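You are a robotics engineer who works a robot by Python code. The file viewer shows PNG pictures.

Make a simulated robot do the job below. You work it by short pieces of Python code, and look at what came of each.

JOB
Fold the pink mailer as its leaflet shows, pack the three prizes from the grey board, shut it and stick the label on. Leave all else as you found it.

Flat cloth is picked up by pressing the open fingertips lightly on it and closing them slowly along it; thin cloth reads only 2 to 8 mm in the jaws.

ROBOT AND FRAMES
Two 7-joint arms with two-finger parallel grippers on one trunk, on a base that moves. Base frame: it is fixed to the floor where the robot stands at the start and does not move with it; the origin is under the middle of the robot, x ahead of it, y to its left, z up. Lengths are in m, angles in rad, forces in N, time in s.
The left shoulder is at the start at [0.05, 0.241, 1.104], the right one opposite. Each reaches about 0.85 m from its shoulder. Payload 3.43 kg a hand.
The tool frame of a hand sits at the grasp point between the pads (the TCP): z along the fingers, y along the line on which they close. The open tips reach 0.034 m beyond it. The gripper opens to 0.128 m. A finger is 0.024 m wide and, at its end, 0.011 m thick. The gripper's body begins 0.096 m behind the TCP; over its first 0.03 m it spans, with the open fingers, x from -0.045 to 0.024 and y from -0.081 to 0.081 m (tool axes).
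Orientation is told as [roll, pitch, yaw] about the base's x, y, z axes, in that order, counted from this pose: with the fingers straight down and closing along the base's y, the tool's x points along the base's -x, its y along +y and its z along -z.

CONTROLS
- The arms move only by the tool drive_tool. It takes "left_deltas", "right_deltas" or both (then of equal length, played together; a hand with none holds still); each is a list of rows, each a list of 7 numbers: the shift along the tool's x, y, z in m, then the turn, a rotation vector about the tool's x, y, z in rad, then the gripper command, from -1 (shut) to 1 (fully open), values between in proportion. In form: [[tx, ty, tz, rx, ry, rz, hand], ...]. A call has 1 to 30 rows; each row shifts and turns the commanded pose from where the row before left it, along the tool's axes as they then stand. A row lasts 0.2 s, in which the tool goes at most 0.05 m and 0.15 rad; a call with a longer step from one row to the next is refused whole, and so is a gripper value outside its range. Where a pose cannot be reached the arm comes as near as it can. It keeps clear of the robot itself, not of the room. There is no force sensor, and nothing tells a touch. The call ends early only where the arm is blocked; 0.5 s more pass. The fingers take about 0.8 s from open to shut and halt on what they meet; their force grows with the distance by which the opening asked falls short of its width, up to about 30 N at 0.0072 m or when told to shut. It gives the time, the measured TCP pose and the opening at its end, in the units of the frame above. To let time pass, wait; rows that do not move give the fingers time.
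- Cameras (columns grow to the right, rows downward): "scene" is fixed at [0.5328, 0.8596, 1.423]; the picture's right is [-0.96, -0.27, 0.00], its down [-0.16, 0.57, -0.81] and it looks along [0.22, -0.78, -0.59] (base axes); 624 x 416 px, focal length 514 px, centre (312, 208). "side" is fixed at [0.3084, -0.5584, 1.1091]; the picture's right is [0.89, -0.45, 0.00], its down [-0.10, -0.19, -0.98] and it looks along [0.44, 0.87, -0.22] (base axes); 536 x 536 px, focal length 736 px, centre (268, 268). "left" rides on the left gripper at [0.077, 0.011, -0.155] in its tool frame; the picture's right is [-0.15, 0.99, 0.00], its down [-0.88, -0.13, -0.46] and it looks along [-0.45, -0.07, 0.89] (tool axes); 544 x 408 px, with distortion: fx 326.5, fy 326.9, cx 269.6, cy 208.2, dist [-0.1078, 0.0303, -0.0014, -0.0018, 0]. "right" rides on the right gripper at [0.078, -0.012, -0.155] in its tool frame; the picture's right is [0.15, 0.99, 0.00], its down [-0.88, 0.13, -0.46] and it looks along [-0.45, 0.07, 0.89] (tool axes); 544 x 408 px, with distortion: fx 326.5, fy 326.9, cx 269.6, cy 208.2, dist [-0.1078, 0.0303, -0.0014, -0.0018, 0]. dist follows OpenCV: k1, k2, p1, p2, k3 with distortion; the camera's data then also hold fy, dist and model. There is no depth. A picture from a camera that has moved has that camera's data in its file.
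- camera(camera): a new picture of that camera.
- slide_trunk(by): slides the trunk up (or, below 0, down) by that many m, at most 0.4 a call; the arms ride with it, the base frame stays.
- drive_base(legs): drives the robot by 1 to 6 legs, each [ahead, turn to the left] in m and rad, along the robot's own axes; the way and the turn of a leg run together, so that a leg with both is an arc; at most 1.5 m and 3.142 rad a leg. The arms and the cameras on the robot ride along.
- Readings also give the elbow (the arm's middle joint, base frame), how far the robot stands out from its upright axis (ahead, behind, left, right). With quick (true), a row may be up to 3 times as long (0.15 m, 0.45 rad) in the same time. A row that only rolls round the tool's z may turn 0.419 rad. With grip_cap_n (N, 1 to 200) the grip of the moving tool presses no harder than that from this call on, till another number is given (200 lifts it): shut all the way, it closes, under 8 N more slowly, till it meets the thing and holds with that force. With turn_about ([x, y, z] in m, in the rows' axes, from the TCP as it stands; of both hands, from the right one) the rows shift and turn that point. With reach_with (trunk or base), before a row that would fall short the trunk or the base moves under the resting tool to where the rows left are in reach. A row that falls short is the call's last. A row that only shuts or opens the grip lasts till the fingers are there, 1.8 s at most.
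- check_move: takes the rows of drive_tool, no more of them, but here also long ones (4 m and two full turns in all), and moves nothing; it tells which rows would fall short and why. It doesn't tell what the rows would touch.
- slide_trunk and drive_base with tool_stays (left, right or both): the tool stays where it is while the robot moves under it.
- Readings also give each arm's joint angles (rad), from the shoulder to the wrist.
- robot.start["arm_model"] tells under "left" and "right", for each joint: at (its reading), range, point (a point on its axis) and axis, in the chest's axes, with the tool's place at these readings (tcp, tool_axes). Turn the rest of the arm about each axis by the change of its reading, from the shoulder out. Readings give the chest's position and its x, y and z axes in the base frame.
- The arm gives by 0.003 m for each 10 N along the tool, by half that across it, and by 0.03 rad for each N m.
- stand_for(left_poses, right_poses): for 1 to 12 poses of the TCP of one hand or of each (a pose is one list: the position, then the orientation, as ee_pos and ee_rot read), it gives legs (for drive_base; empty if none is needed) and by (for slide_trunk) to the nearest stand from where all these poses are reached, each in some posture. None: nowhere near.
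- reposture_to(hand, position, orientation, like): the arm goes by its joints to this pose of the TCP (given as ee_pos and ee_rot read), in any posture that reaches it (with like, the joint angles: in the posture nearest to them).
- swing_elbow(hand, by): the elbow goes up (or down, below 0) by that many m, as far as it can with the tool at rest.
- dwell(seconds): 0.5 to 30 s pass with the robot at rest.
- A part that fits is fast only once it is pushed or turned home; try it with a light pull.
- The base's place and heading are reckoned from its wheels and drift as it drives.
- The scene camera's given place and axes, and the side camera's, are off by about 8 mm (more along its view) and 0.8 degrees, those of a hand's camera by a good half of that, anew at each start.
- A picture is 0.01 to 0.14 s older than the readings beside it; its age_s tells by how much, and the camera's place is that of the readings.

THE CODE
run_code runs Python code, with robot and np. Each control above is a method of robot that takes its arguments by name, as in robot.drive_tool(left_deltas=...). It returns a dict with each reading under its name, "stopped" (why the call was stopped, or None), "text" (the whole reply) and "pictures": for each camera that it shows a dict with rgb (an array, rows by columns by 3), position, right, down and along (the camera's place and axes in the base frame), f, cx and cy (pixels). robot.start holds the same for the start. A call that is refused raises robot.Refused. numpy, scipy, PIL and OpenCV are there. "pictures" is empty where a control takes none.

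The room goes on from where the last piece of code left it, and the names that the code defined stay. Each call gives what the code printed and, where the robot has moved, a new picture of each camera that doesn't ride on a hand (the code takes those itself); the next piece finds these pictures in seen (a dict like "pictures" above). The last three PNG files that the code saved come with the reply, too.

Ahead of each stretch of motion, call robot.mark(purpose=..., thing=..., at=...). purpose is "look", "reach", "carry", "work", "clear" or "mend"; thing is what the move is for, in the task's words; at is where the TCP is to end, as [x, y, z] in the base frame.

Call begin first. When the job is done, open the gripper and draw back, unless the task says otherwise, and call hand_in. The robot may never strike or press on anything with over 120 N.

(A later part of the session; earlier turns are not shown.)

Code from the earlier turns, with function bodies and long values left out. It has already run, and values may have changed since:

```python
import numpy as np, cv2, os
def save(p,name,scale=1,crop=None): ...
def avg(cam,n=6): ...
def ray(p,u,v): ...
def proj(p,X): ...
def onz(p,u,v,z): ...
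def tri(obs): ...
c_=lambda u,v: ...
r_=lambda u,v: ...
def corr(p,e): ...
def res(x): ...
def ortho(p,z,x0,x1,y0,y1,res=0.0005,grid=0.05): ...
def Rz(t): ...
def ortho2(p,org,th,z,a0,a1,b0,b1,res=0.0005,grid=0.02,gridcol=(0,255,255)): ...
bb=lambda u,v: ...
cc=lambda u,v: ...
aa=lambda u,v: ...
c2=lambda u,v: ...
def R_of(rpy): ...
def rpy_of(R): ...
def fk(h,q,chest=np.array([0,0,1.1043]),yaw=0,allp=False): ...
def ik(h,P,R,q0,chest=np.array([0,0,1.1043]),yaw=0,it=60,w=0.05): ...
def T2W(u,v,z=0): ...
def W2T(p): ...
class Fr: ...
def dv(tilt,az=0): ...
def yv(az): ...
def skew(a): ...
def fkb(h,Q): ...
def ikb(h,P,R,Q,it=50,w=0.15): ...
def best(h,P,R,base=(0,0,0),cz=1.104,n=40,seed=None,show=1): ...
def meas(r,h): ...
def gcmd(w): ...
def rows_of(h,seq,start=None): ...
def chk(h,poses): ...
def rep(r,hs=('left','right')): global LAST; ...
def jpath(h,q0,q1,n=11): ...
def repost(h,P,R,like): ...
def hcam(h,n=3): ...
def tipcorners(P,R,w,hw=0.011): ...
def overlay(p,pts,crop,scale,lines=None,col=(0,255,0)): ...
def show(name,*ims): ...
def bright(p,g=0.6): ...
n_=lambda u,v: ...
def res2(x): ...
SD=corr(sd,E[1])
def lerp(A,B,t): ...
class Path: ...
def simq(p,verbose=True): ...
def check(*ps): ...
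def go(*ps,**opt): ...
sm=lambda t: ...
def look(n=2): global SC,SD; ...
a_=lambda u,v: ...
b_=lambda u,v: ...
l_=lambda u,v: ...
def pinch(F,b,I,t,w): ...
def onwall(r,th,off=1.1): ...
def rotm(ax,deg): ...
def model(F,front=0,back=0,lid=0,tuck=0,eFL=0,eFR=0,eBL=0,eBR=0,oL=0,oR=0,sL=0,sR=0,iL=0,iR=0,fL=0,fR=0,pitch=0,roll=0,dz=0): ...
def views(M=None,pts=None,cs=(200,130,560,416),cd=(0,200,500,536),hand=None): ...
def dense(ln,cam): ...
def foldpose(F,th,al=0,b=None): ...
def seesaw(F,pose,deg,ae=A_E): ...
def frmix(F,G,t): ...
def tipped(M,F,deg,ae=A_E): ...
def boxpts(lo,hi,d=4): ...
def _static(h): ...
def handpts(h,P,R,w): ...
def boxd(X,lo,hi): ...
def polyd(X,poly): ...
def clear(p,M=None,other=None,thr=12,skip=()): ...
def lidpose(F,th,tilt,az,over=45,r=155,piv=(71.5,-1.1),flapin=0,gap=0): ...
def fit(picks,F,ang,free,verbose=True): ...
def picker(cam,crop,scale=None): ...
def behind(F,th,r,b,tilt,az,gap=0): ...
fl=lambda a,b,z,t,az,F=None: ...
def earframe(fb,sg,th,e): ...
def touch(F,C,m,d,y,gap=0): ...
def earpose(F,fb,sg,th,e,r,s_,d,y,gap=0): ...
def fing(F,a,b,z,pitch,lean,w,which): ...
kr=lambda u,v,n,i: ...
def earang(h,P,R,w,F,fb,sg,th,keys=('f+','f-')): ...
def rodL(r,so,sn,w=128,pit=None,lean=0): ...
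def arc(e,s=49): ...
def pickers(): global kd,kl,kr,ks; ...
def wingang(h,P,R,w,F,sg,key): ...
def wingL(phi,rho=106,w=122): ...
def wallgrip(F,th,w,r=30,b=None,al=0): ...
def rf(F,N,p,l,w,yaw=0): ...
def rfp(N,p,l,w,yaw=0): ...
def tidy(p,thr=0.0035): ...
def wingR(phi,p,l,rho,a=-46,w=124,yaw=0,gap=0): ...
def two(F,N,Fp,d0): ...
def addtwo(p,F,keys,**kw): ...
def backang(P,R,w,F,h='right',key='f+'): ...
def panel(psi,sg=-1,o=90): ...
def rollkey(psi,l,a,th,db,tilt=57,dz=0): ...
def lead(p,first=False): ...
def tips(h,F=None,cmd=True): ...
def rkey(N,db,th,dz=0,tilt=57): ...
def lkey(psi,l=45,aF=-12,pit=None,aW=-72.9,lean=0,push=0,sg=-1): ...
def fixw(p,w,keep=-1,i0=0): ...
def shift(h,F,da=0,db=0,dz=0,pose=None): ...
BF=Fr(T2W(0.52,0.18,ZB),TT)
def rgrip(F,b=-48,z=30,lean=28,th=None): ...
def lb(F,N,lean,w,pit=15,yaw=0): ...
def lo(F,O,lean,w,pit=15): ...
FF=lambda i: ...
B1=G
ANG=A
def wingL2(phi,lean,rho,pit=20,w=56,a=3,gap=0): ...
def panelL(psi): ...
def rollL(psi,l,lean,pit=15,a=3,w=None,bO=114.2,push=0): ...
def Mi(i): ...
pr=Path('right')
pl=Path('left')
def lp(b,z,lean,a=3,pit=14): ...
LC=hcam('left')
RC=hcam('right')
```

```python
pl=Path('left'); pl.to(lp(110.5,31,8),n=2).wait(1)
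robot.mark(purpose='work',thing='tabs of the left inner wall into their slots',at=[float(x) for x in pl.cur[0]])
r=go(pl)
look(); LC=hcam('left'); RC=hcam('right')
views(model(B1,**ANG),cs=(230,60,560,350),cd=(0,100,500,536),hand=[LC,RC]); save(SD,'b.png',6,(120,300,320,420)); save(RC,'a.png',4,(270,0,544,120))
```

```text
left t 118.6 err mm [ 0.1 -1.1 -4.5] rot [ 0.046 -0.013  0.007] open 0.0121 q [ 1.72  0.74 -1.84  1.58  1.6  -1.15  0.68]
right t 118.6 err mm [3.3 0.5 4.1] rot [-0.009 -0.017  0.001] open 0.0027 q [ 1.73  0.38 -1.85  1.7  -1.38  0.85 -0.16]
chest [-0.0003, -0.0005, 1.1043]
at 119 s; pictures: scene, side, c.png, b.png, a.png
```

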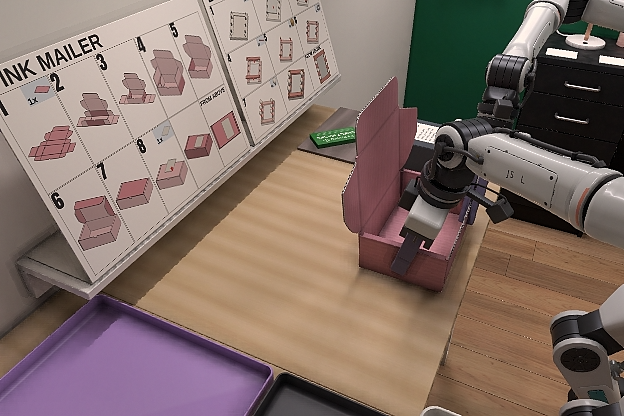

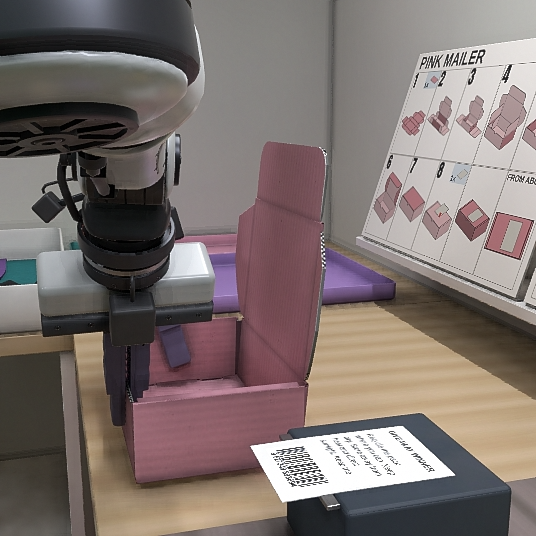

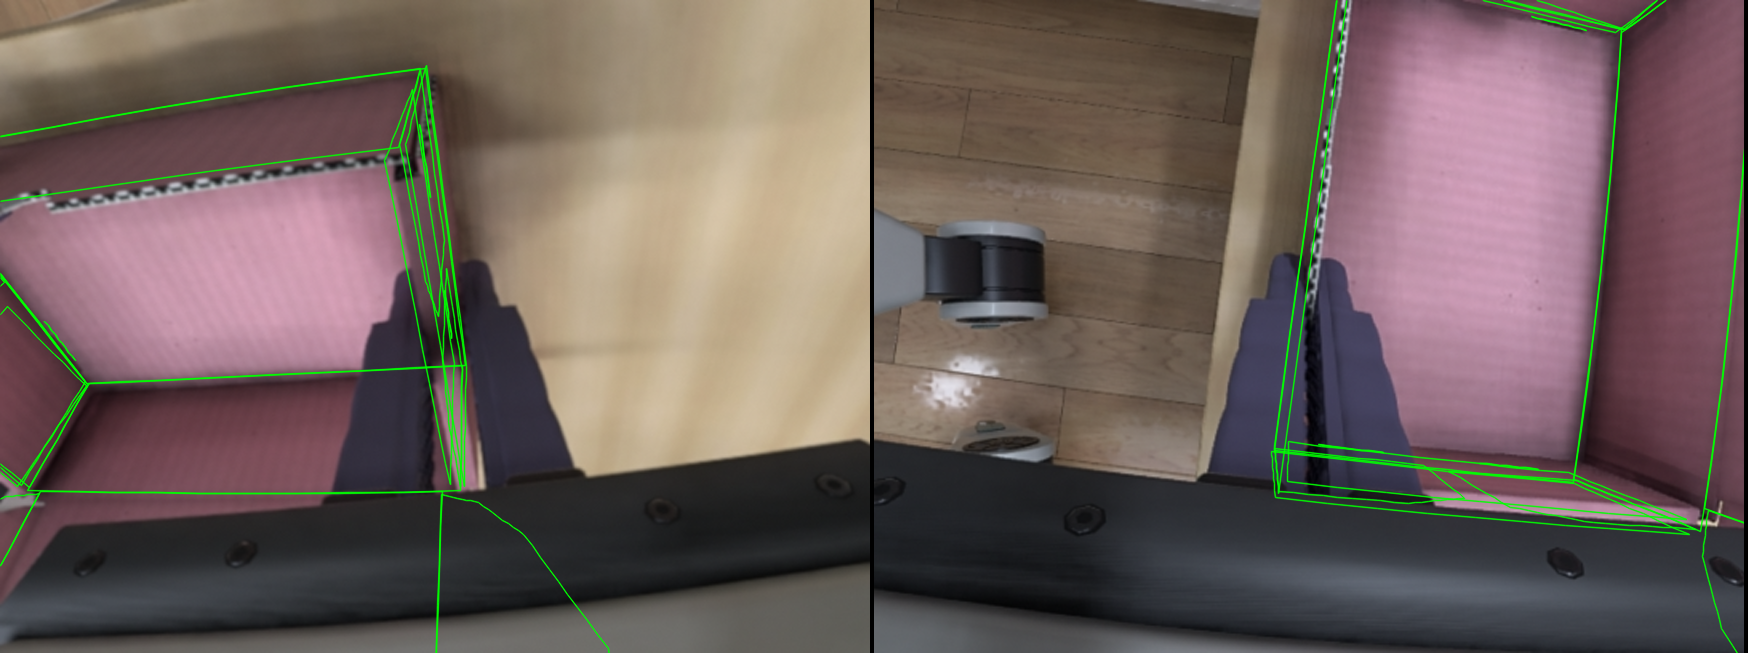

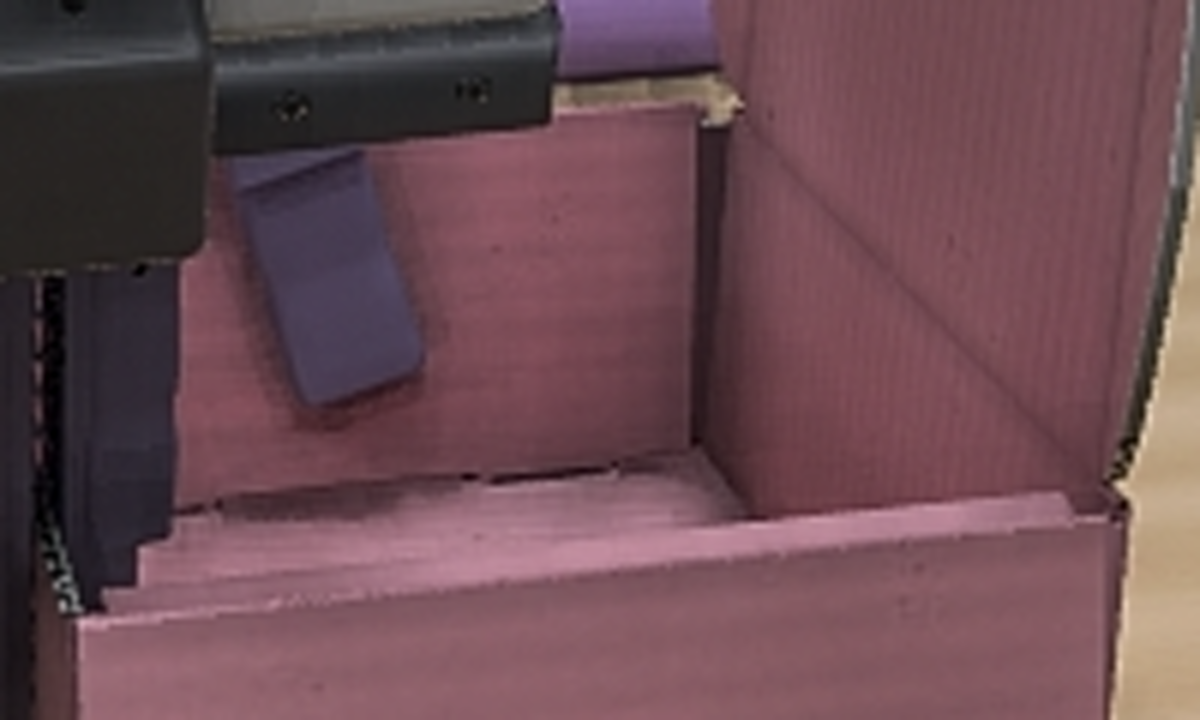

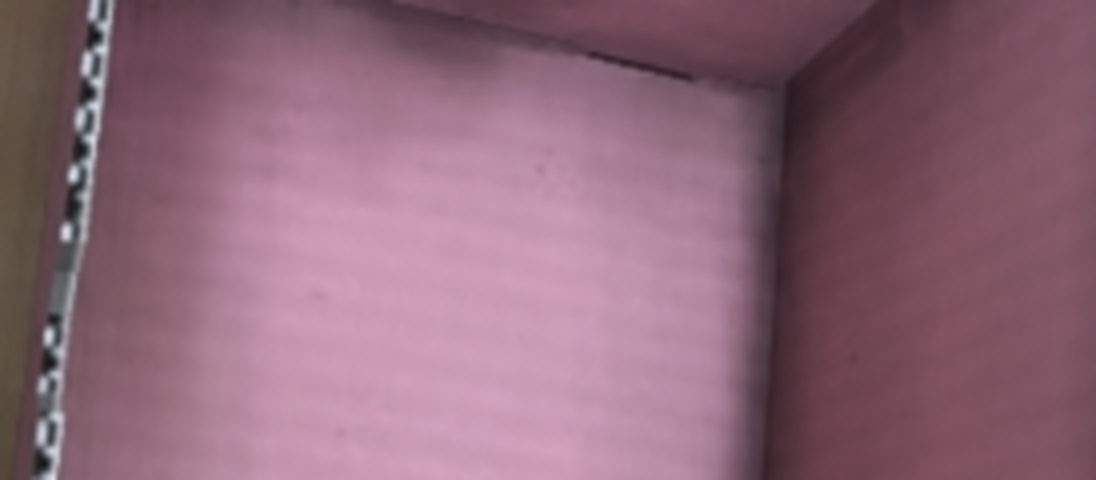

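```python
pl=Path('left'); pl.to(lp(110.5,29,-1),n=3).wait(1)
robot.mark(purpose='work',thing='tabs of the left inner wall into their slots',at=[float(x) for x in pl.cur[0]])
r=go(pl)
look(); LC=hcam('left'); RC=hcam('right')
views(model(B1,**ANG),cs=(230,60,560,350),cd=(0,100,500,536),hand=[LC,RC]); save(SD,'b.png',6,(120,300,320,420)); save(RC,'a.png',4,(270,0,544,120))
```

```text
left t 119.9 err mm [-0.1  0.8 -2.4] rot [0.    0.001 0.006] open 0.0084 q [ 1.75  0.68 -1.87  1.6   1.52 -1.22  0.76]
right t 119.9 err mm [ 2.1 -0.2  0.6] rot [ 0.009 -0.018 -0.002] open 0.0027 q [ 1.72  0.4  -1.85  1.71 -1.39  0.83 -0.16]
chest [-0.0004, -0.0005, 1.1043]
at 120 s; pictures: scene, side, c.png, b.png, a.png
```

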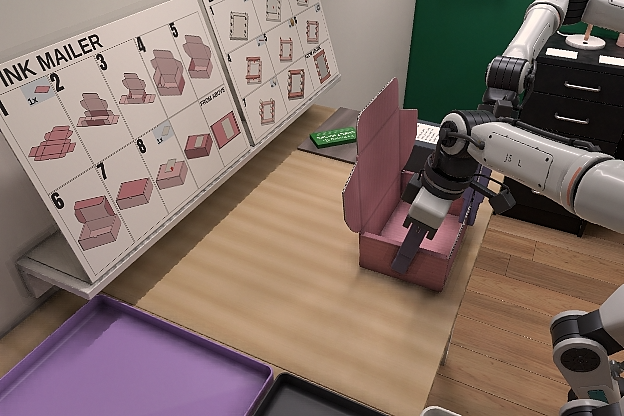

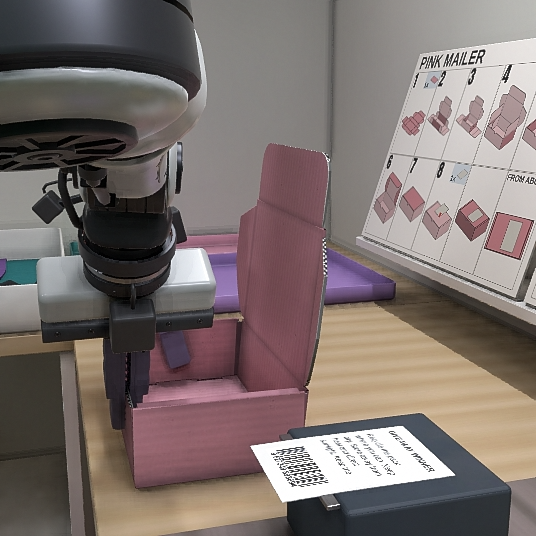

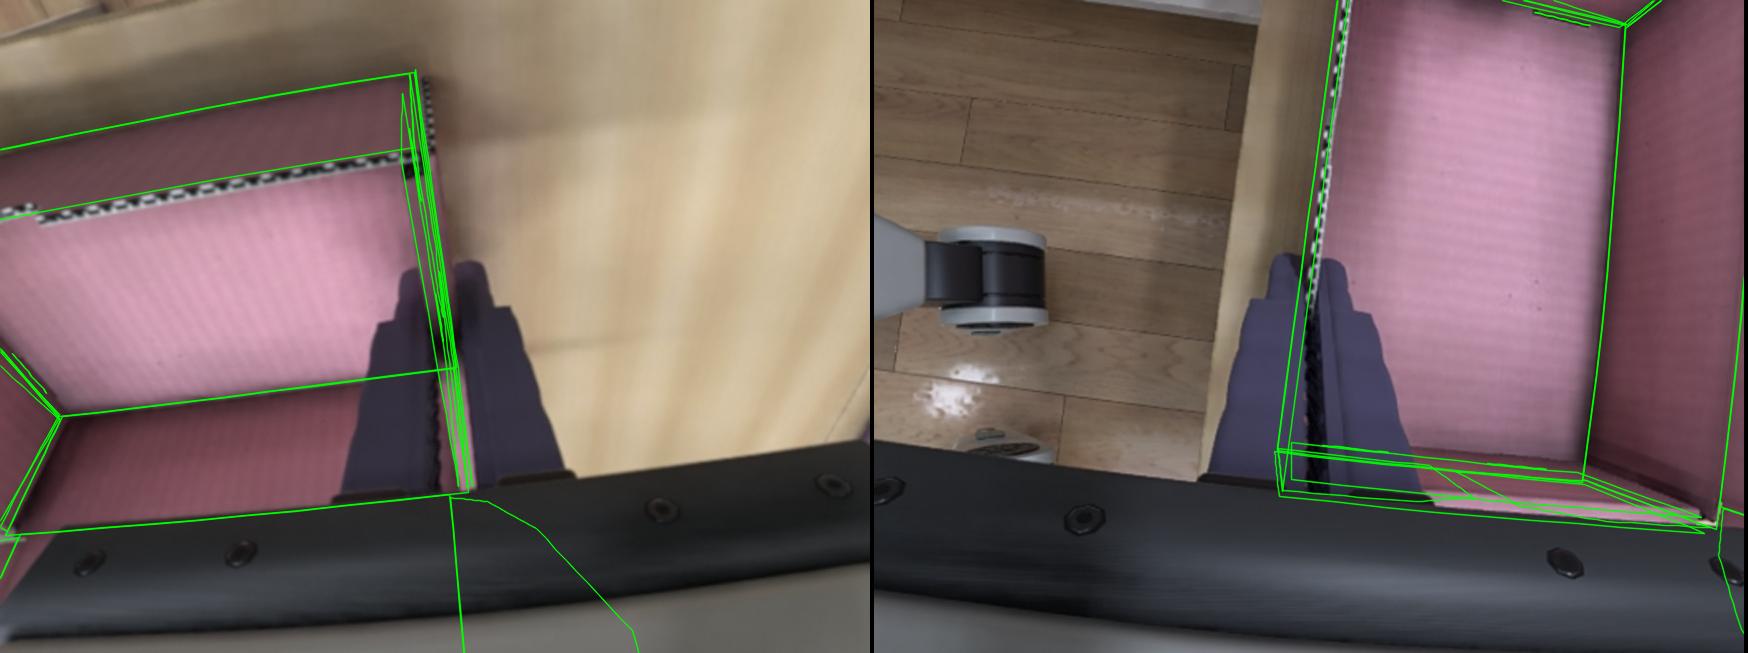

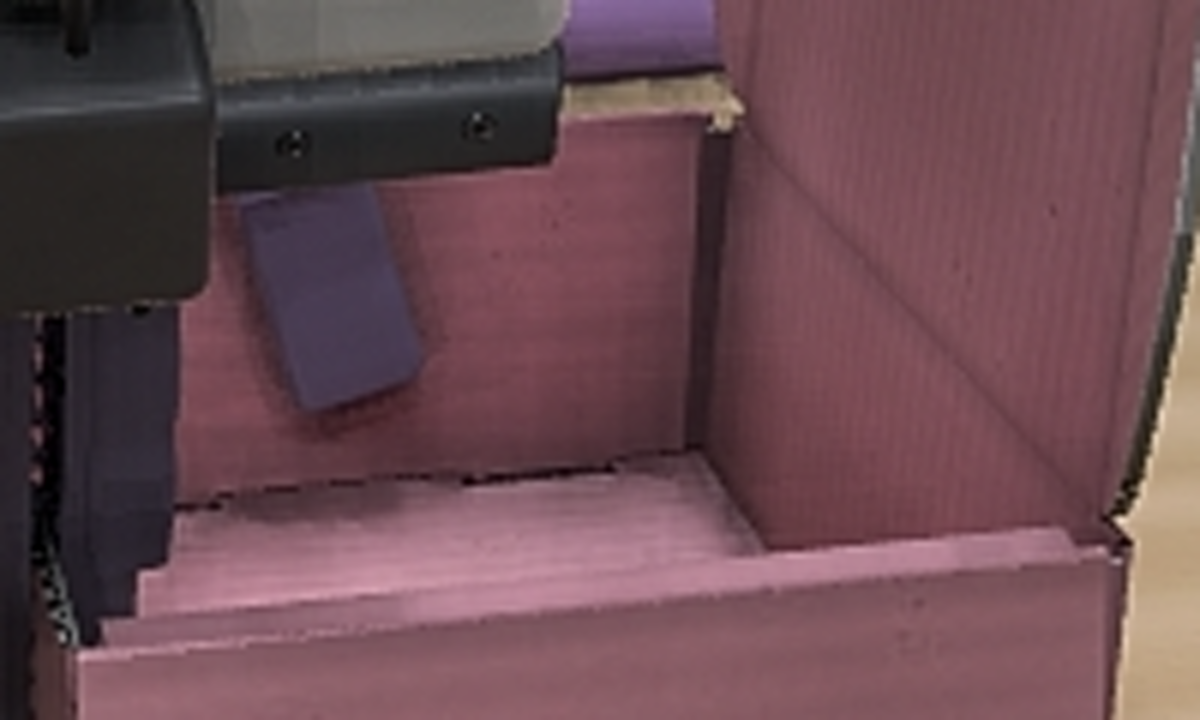

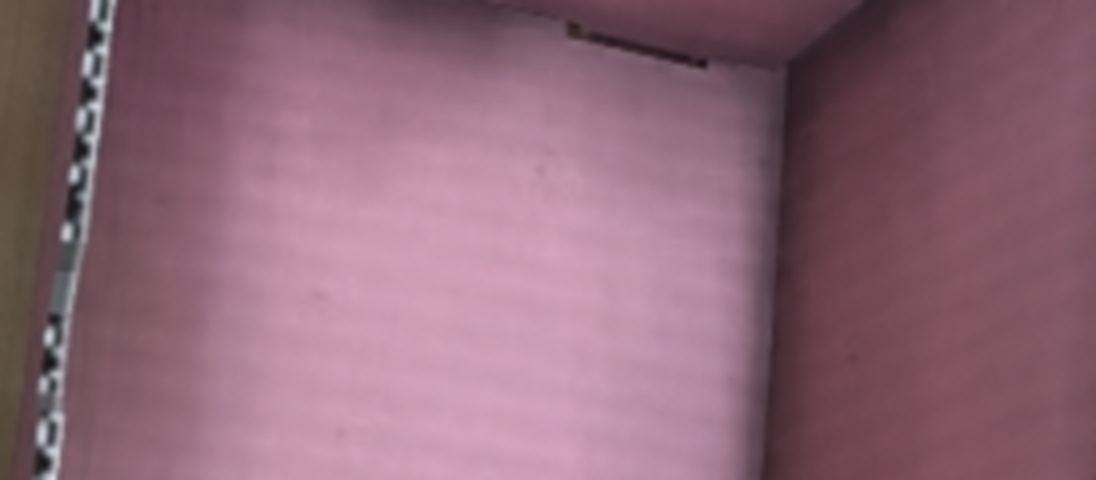

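```python
pl=Path('left'); pl.to(lp(110.5,15,-1.5),n=3).wait(1)
robot.mark(purpose='work',thing='top of the left inner wall down',at=[float(x) for x in pl.cur[0]])
r=go(pl)
look(); LC=hcam('left'); RC=hcam('right')
save(SD,'b.png',6,(120,300,320,420)); save(RC,'a.png',4,(270,0,544,120))
```

```text
left t 121.2 err mm [ 1.4 -0.7  9.2] rot [-0.019 -0.011  0.001] open 0.0085 q [ 1.74  0.68 -1.86  1.6   1.51 -1.2   0.76]
right t 121.2 err mm [ 3.  -0.7  0.4] rot [-0.005 -0.024 -0.007] open 0.0027 q [ 1.72  0.39 -1.86  1.7  -1.4   0.84 -0.15]
chest [-0.0014, 0.0008, 1.1046]
at 121 s; pictures: scene, side, b.png, a.png
```

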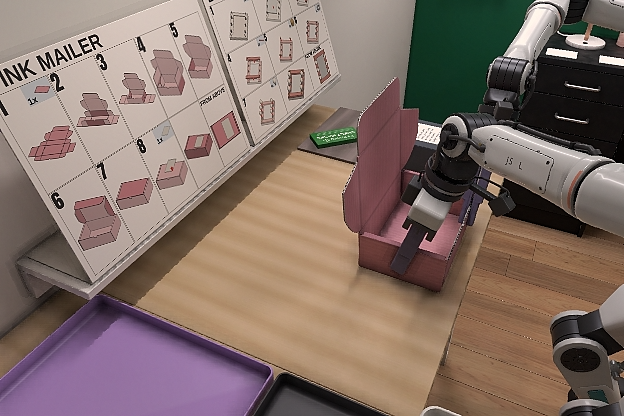

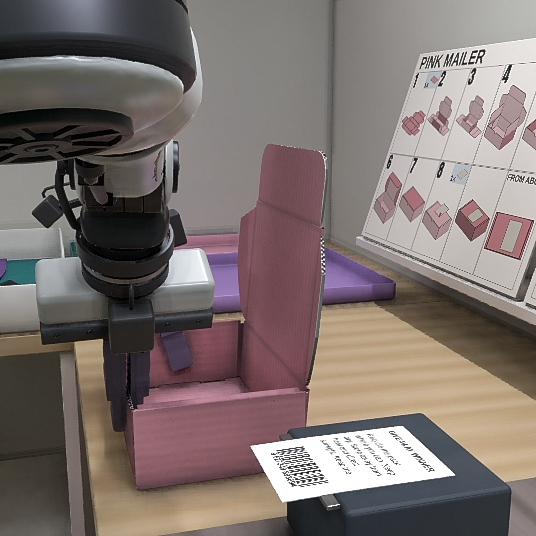

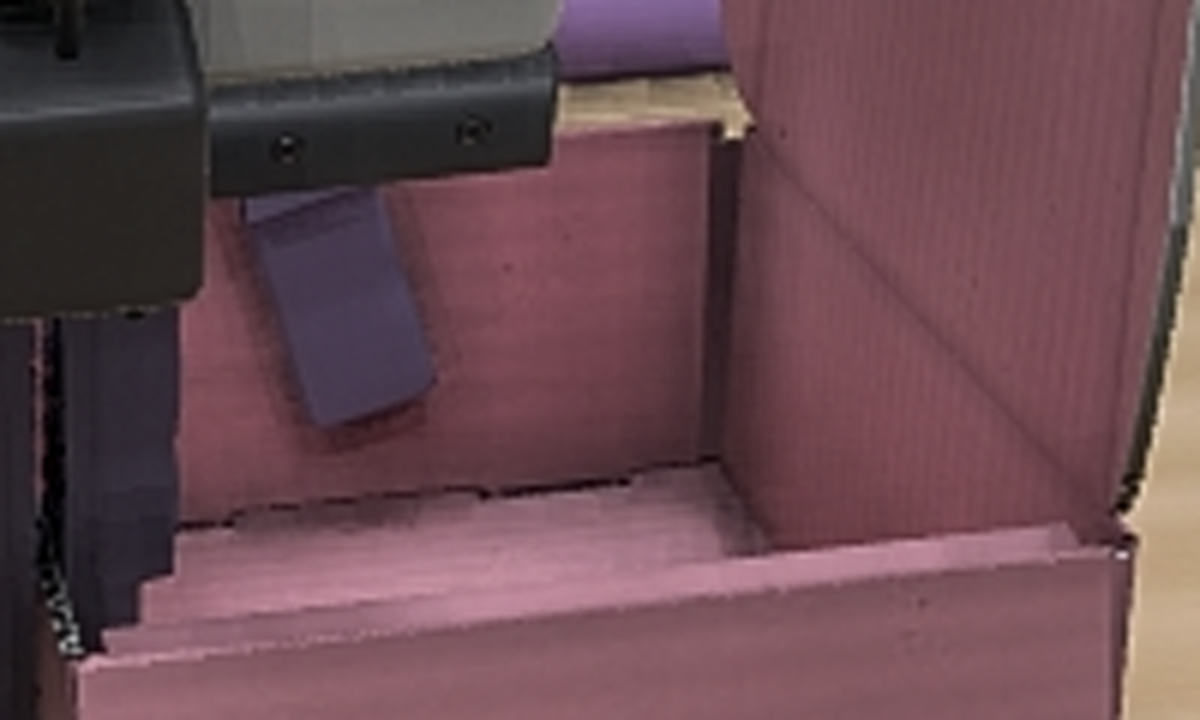

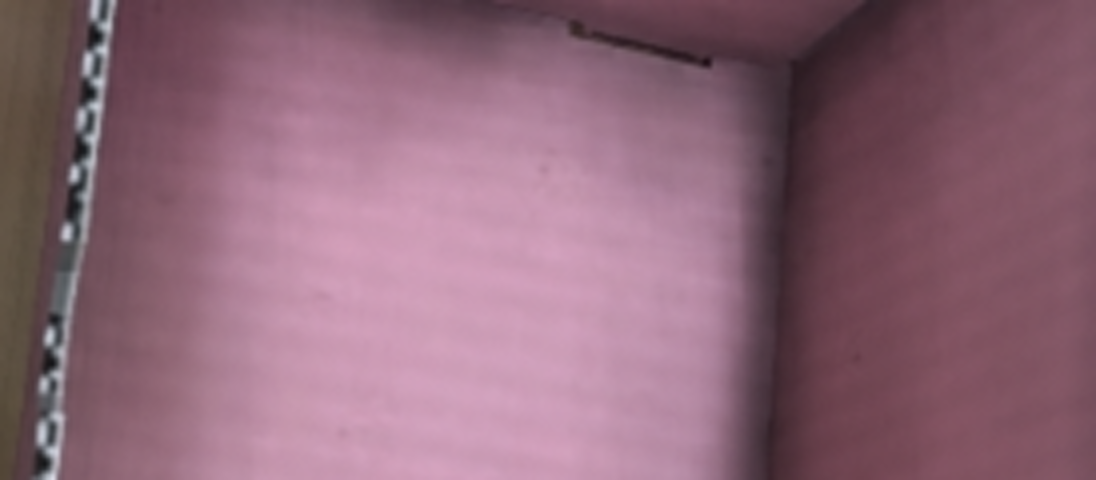

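```python
pl=Path('left'); pl.wait(1,0.02); pl.to(lp(110,30,0),0.034,n=1).to(lp(110,48,0,a=-2),0.034,n=1)
robot.mark(purpose='clear',thing='left inner wall of the pink mailer',at=[float(x) for x in pl.cur[0]])
r=go(pl)
look(); LC=hcam('left'); RC=hcam('right')
views(model(B1,**ANG),cs=(230,60,560,350),cd=(0,100,500,536),hand=[LC,RC]); save(SD,'b.png',6,(120,300,320,420)); save(RC,'a.png',4,(270,0,544,120))
```

```text
left t 122.6 err mm [ 0.3  0.3 -3.2] rot [ 0.003 -0.001 -0.002] open 0.0344 q [ 1.79  0.69 -1.87  1.62  1.56 -1.23  0.75]
right t 122.6 err mm [ 1.9 -0.5  2.1] rot [ 0.002 -0.018  0.008] open 0.0027 q [ 1.72  0.39 -1.85  1.7  -1.39  0.84 -0.17]
chest [-0.0009, 0.0001, 1.1049]
at 123 s; pictures: scene, side, c.png, b.png, a.png
```

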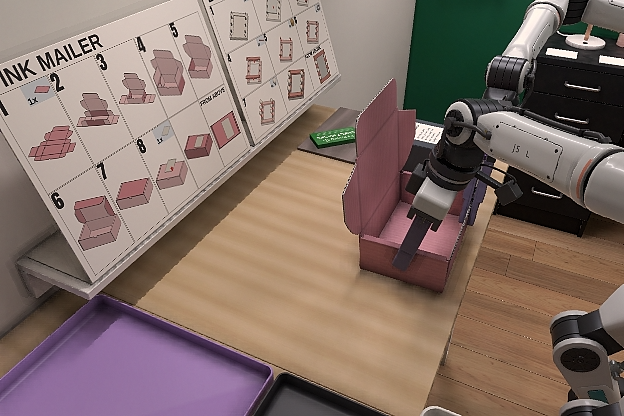

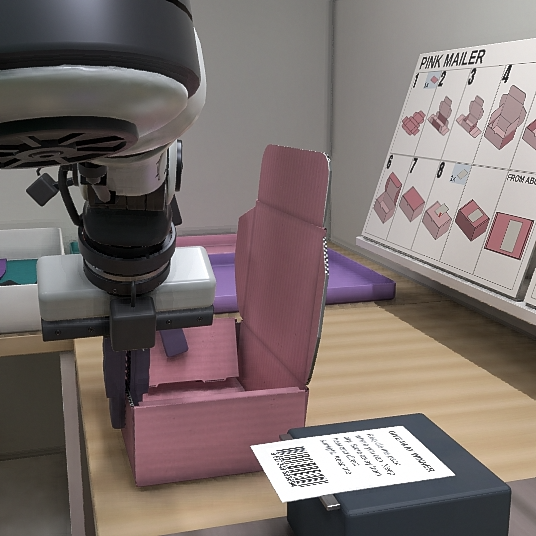

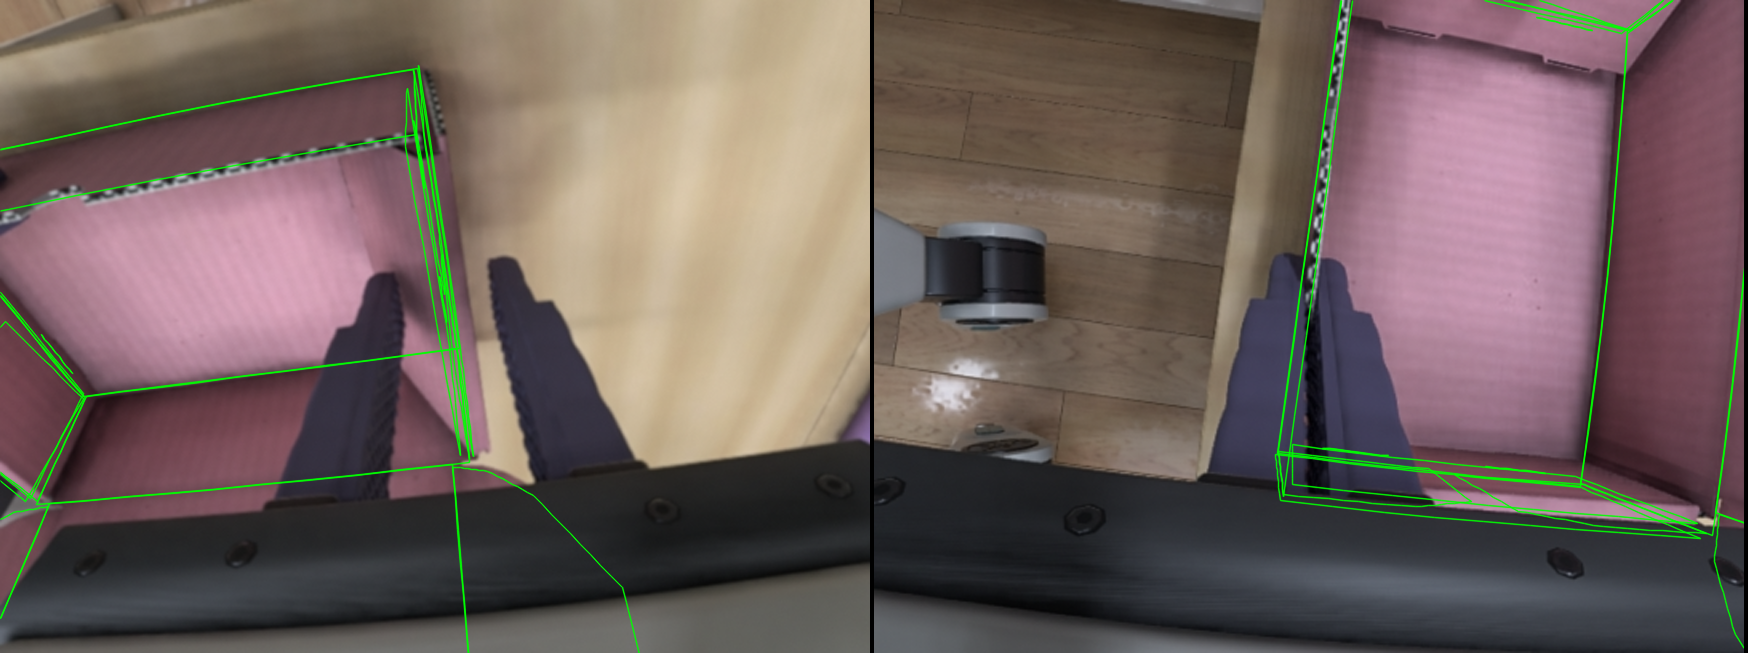

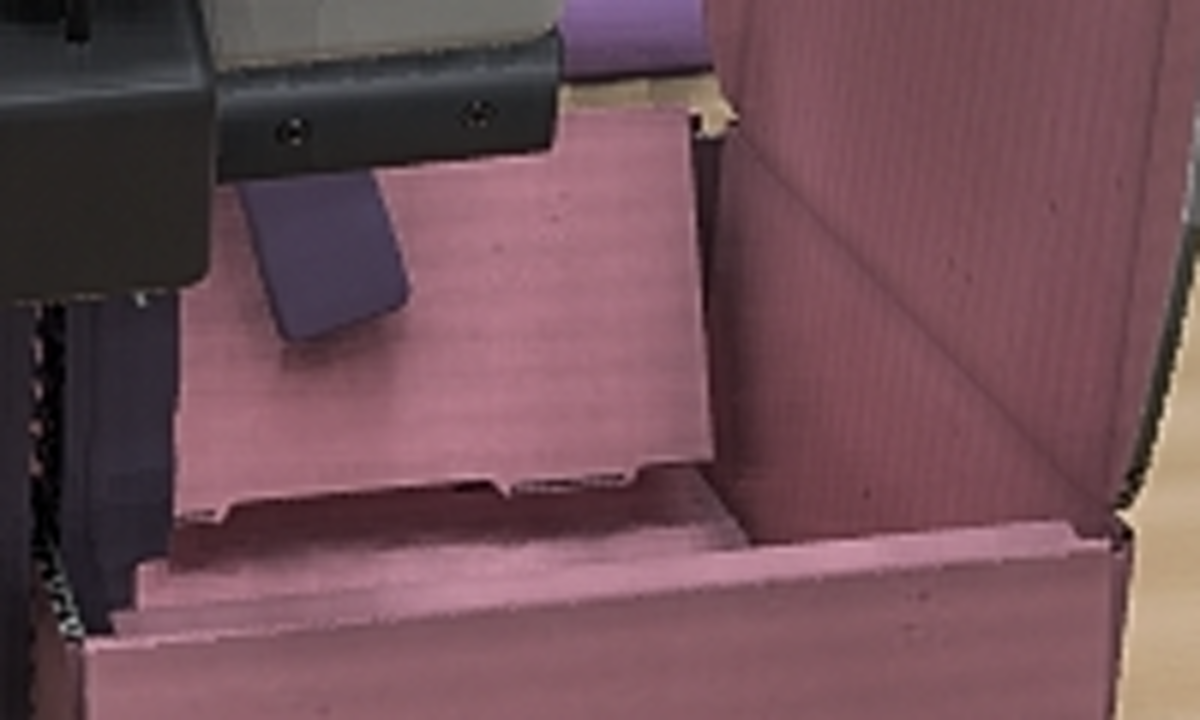

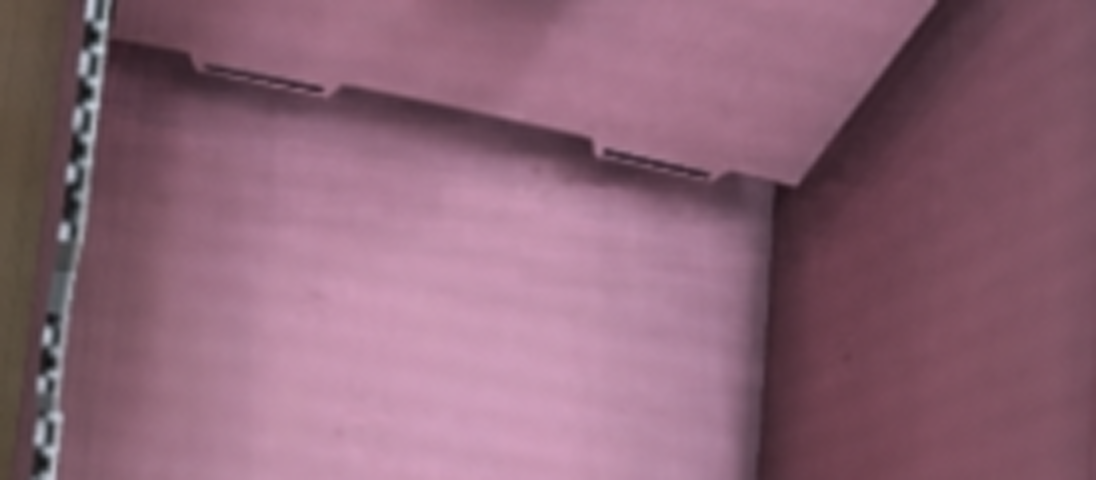

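```python
pl=Path('left')
pl.to(lp(104,33,2),0.030,n=1).to(lp(104,25,1),0.024,n=1).to(lp(108,27,0),0.0,n=1).to(lp(110,31,-1),0.0,n=2).wait(1)
robot.mark(purpose='mend',thing='tabs of the left inner wall into their slots',at=[float(x) for x in pl.cur[0]])
r=go(pl)
look(); LC=hcam('left'); RC=hcam('right')
print(tips('left',B1,False))
save(SD,'b.png',6,(120,300,320,420)); save(RC,'a.png',4,(270,0,544,120))
```

```text
left t 124.2 err mm [ 2.4  2.2 -2.5] rot [0.    0.006 0.009] open 0.0086 q [ 1.76  0.67 -1.87  1.59  1.54 -1.22  0.75]
right t 124.2 err mm [2.  0.6 1.5] rot [ 0.009 -0.017  0.002] open 0.0027 q [ 1.72  0.4  -1.85  1.71 -1.39  0.84 -0.16]
chest [-0.0007, 0.0002, 1.1049]
(array([  4.8, 107.6,  28.4]), array([  4.7, 117.6,  28.5]))
at 124 s; pictures: scene, side, b.png, a.png
```

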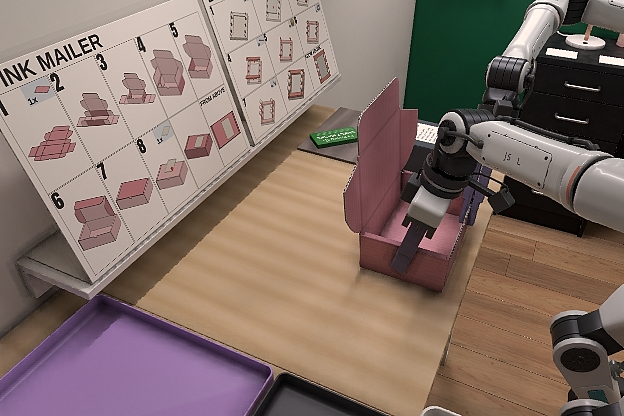

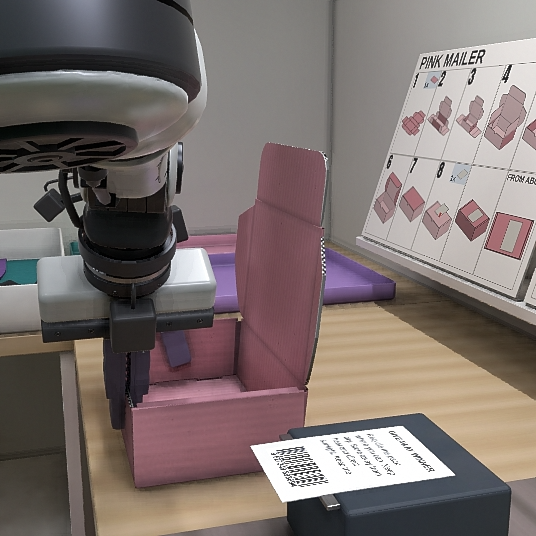

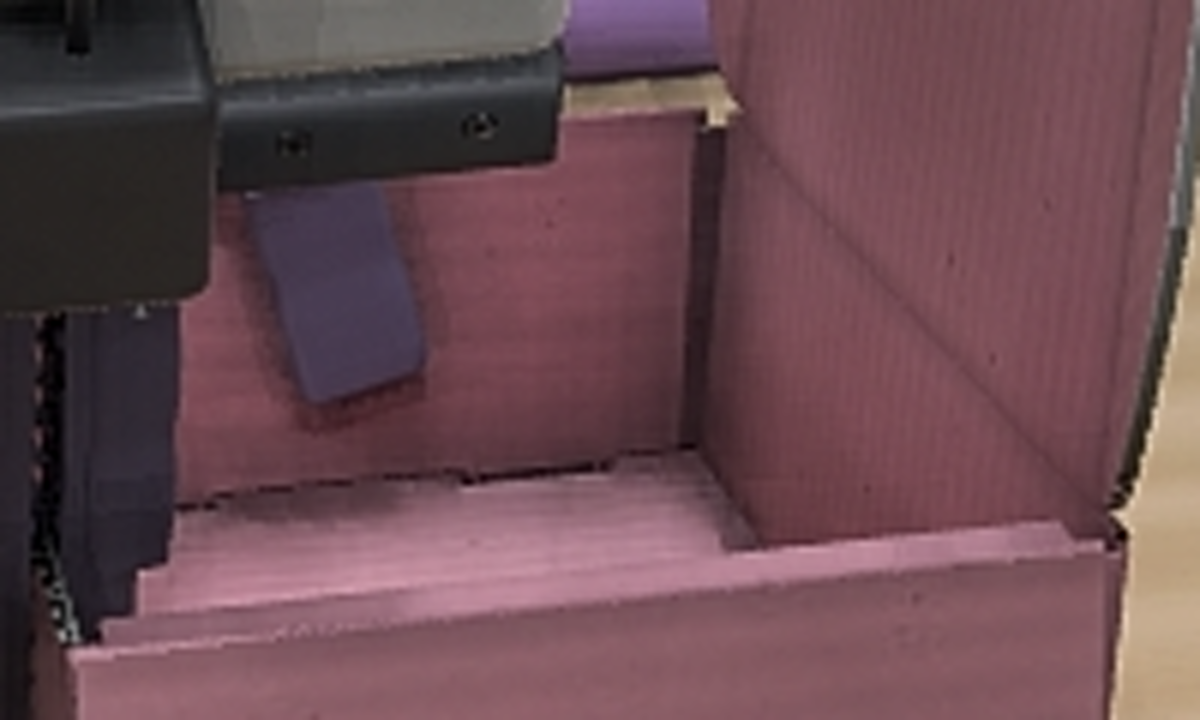

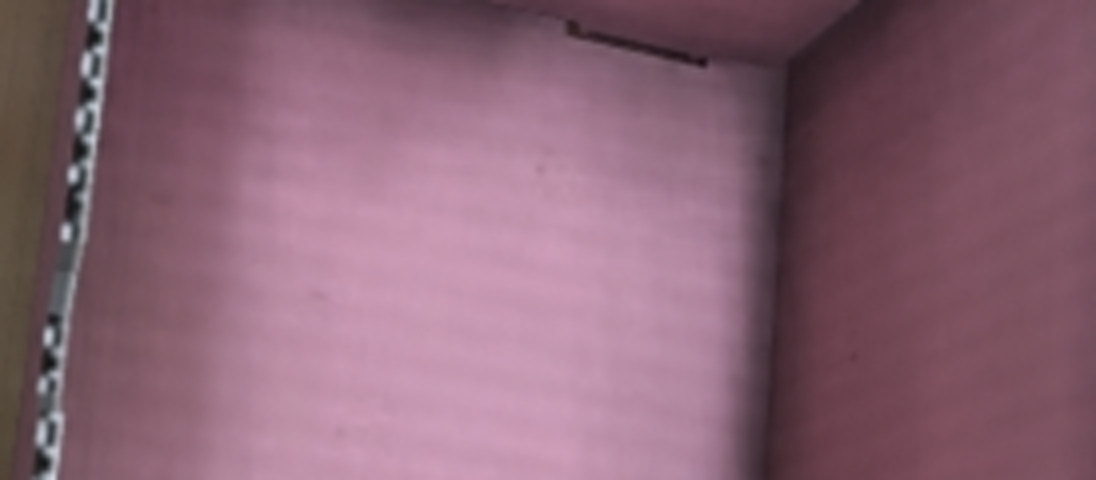

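```python
SDa,RCa,LCa=SD,RC,LC
pl=Path('left'); pl.to(lp(111,8,-3),n=5).wait(1)
robot.mark(purpose='work',thing='top of the left inner wall down',at=[float(x) for x in pl.cur[0]])
r=go(pl,grip_cap_n=20)
look(); LC=hcam('left'); RC=hcam('right')
print(tips('left',B1,False))
save(SD,'b.png',6,(120,300,320,420)); save(RC,'a.png',4,(270,0,544,120)); show('c.png',overlay(LCa,None,(180,20,360,320),3.5),overlay(LC,None,(180,20,360,320),3.5))
```

```text
left t 126.1 err mm [ 2.  -0.2 12.1] rot [-0.021 -0.016 -0.001] open 0.01 q [ 1.74  0.67 -1.88  1.6   1.49 -1.2   0.78]
right t 126.1 err mm [ 2.5 -1.3 -1. ] rot [-0.002 -0.021  0.001] open 0.0027 q [ 1.72  0.39 -1.86  1.7  -1.4   0.84 -0.16]
chest [-0.0013, 0.0007, 1.1045]
(array([  5.7, 105.6,  20. ]), array([  5.7, 115.6,  20.4]))
at 126 s; pictures: scene, side, b.png, a.png, c.png
```

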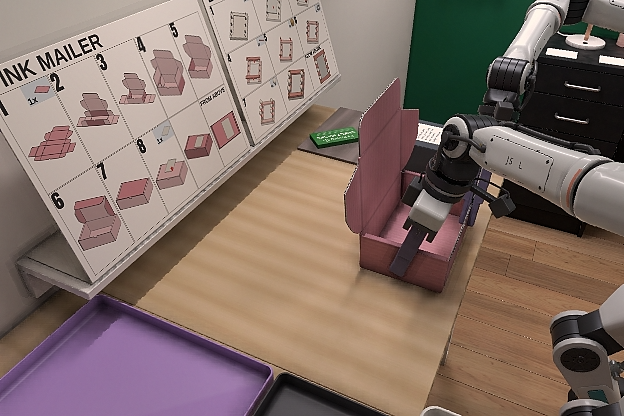

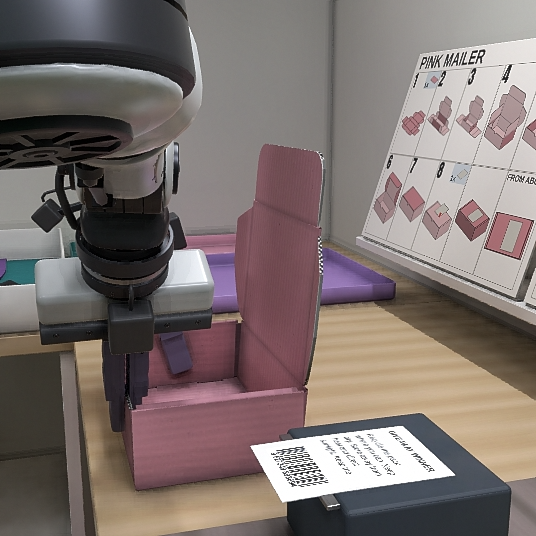

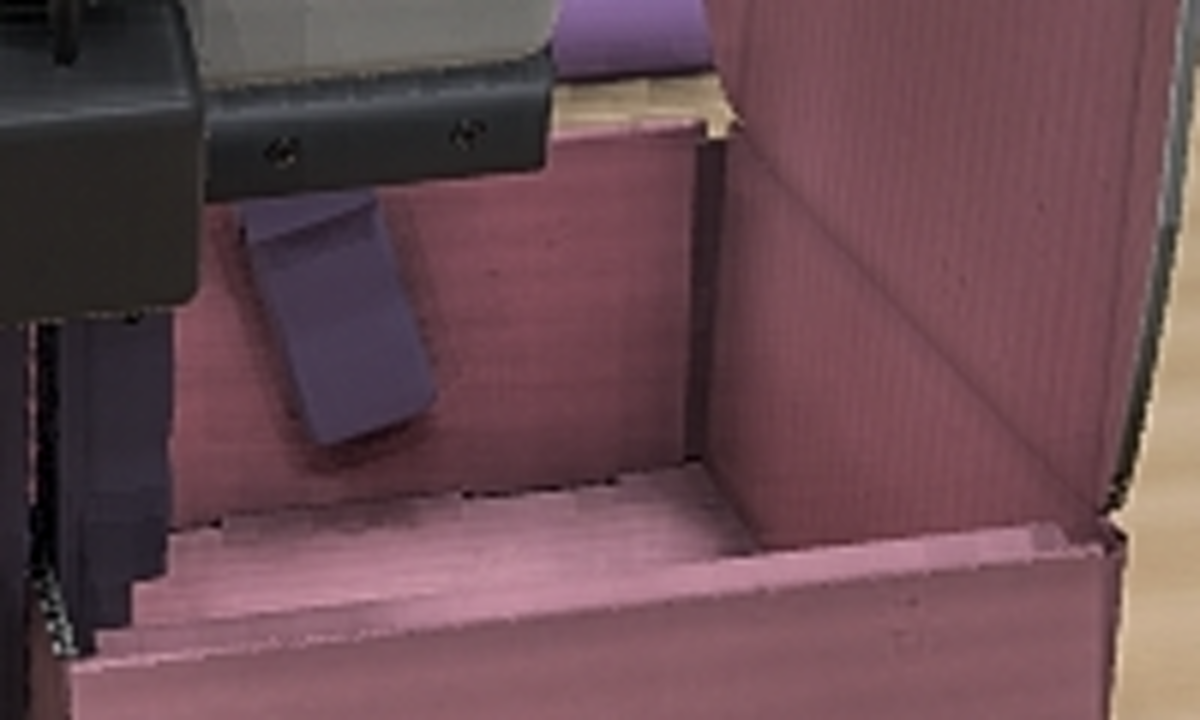

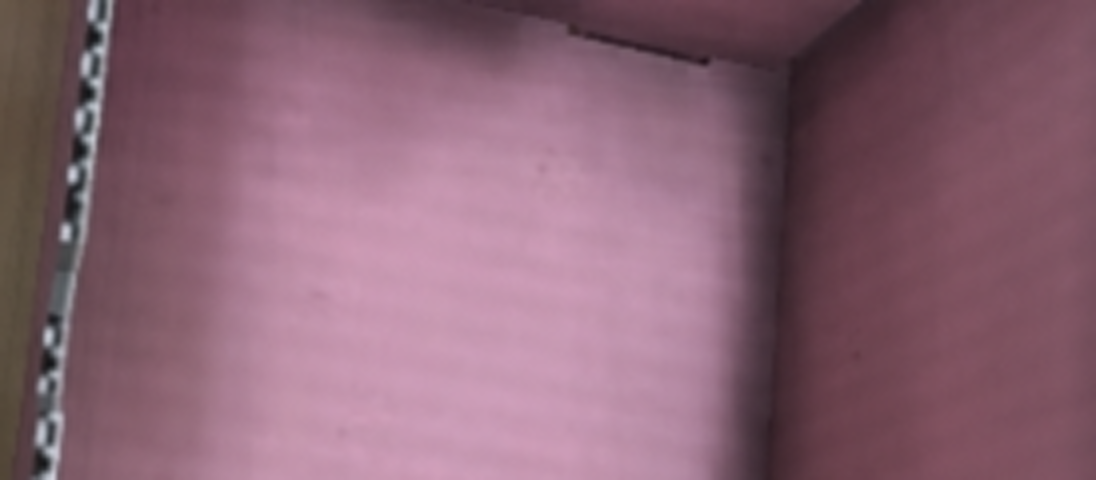

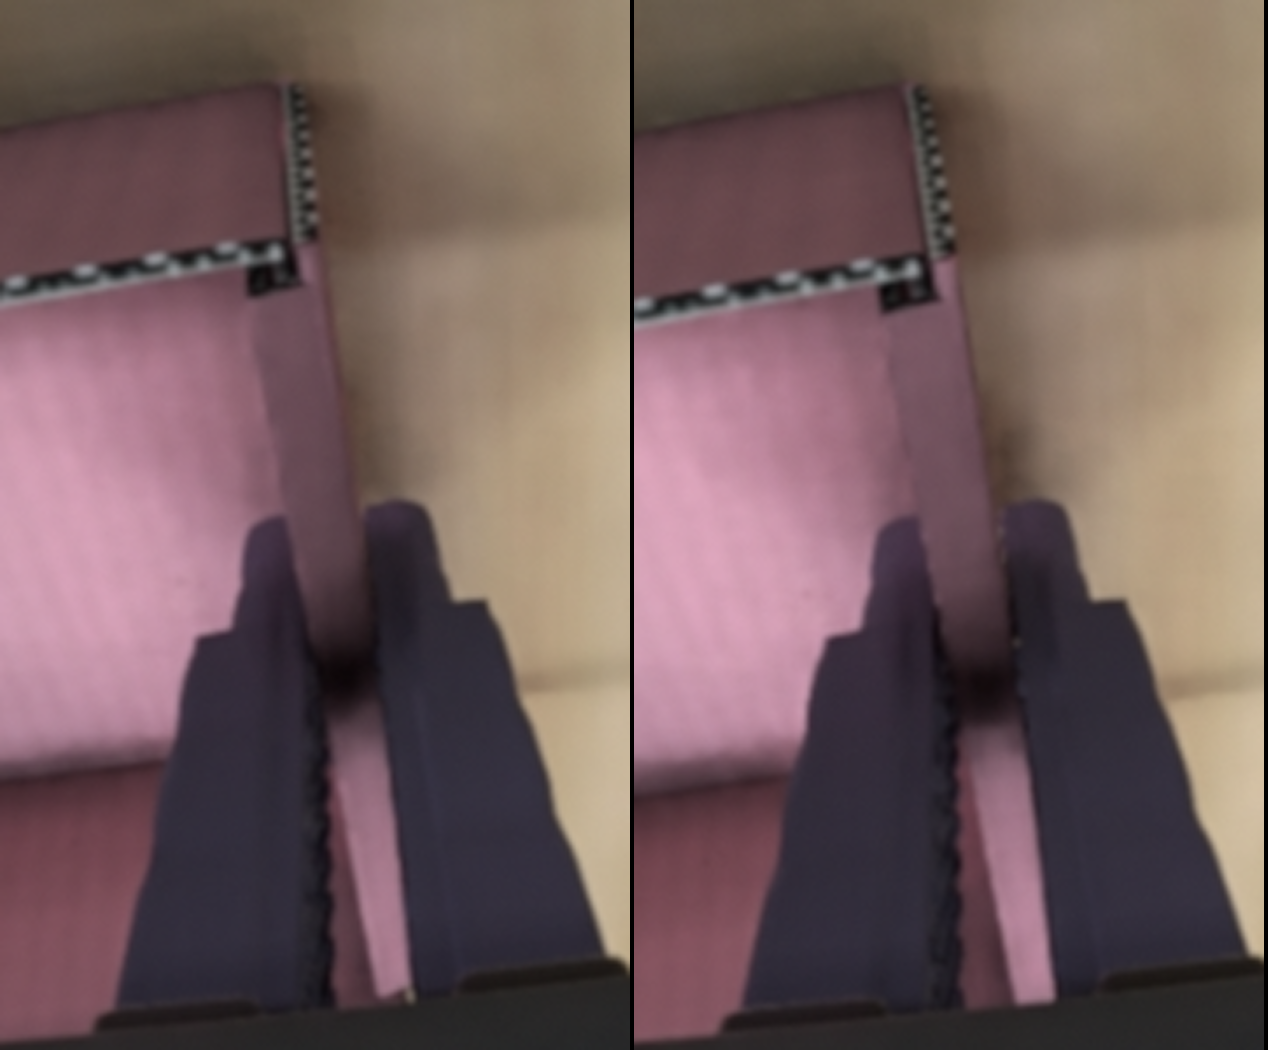

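```python
pl=Path('left'); pl.to(lp(111,15,-2),n=1).wait(1,0.022).to(lp(110,30,0),0.036,n=1).to(lp(110,52,0,a=-4),0.036,n=1)
robot.mark(purpose='clear',thing='left inner wall of the pink mailer',at=[float(x) for x in pl.cur[0]])
r=go(pl,grip_cap_n=200)
look(); LC=hcam('left'); RC=hcam('right')
views(model(B1,**ANG),cs=(230,60,560,350),cd=(0,100,500,536),hand=[LC,RC]); save(SD,'b.png',6,(120,300,320,420)); save(RC,'a.png',4,(270,0,544,120))
```

```text
left t 127.6 err mm [ 0.5  1.4 -1. ] rot [ 0.006 -0.004  0.   ] open 0.0361 q [ 1.81  0.7  -1.87  1.63  1.57 -1.24  0.75]
right t 127.6 err mm [ 1.2 -0.2  0.8] rot [ 0.001 -0.013  0.   ] open 0.0027 q [ 1.72  0.39 -1.85  1.7  -1.38  0.85 -0.16]
chest [0.0008, 0.0011, 1.1017]
at 128 s; pictures: scene, side, c.png, b.png, a.png
```

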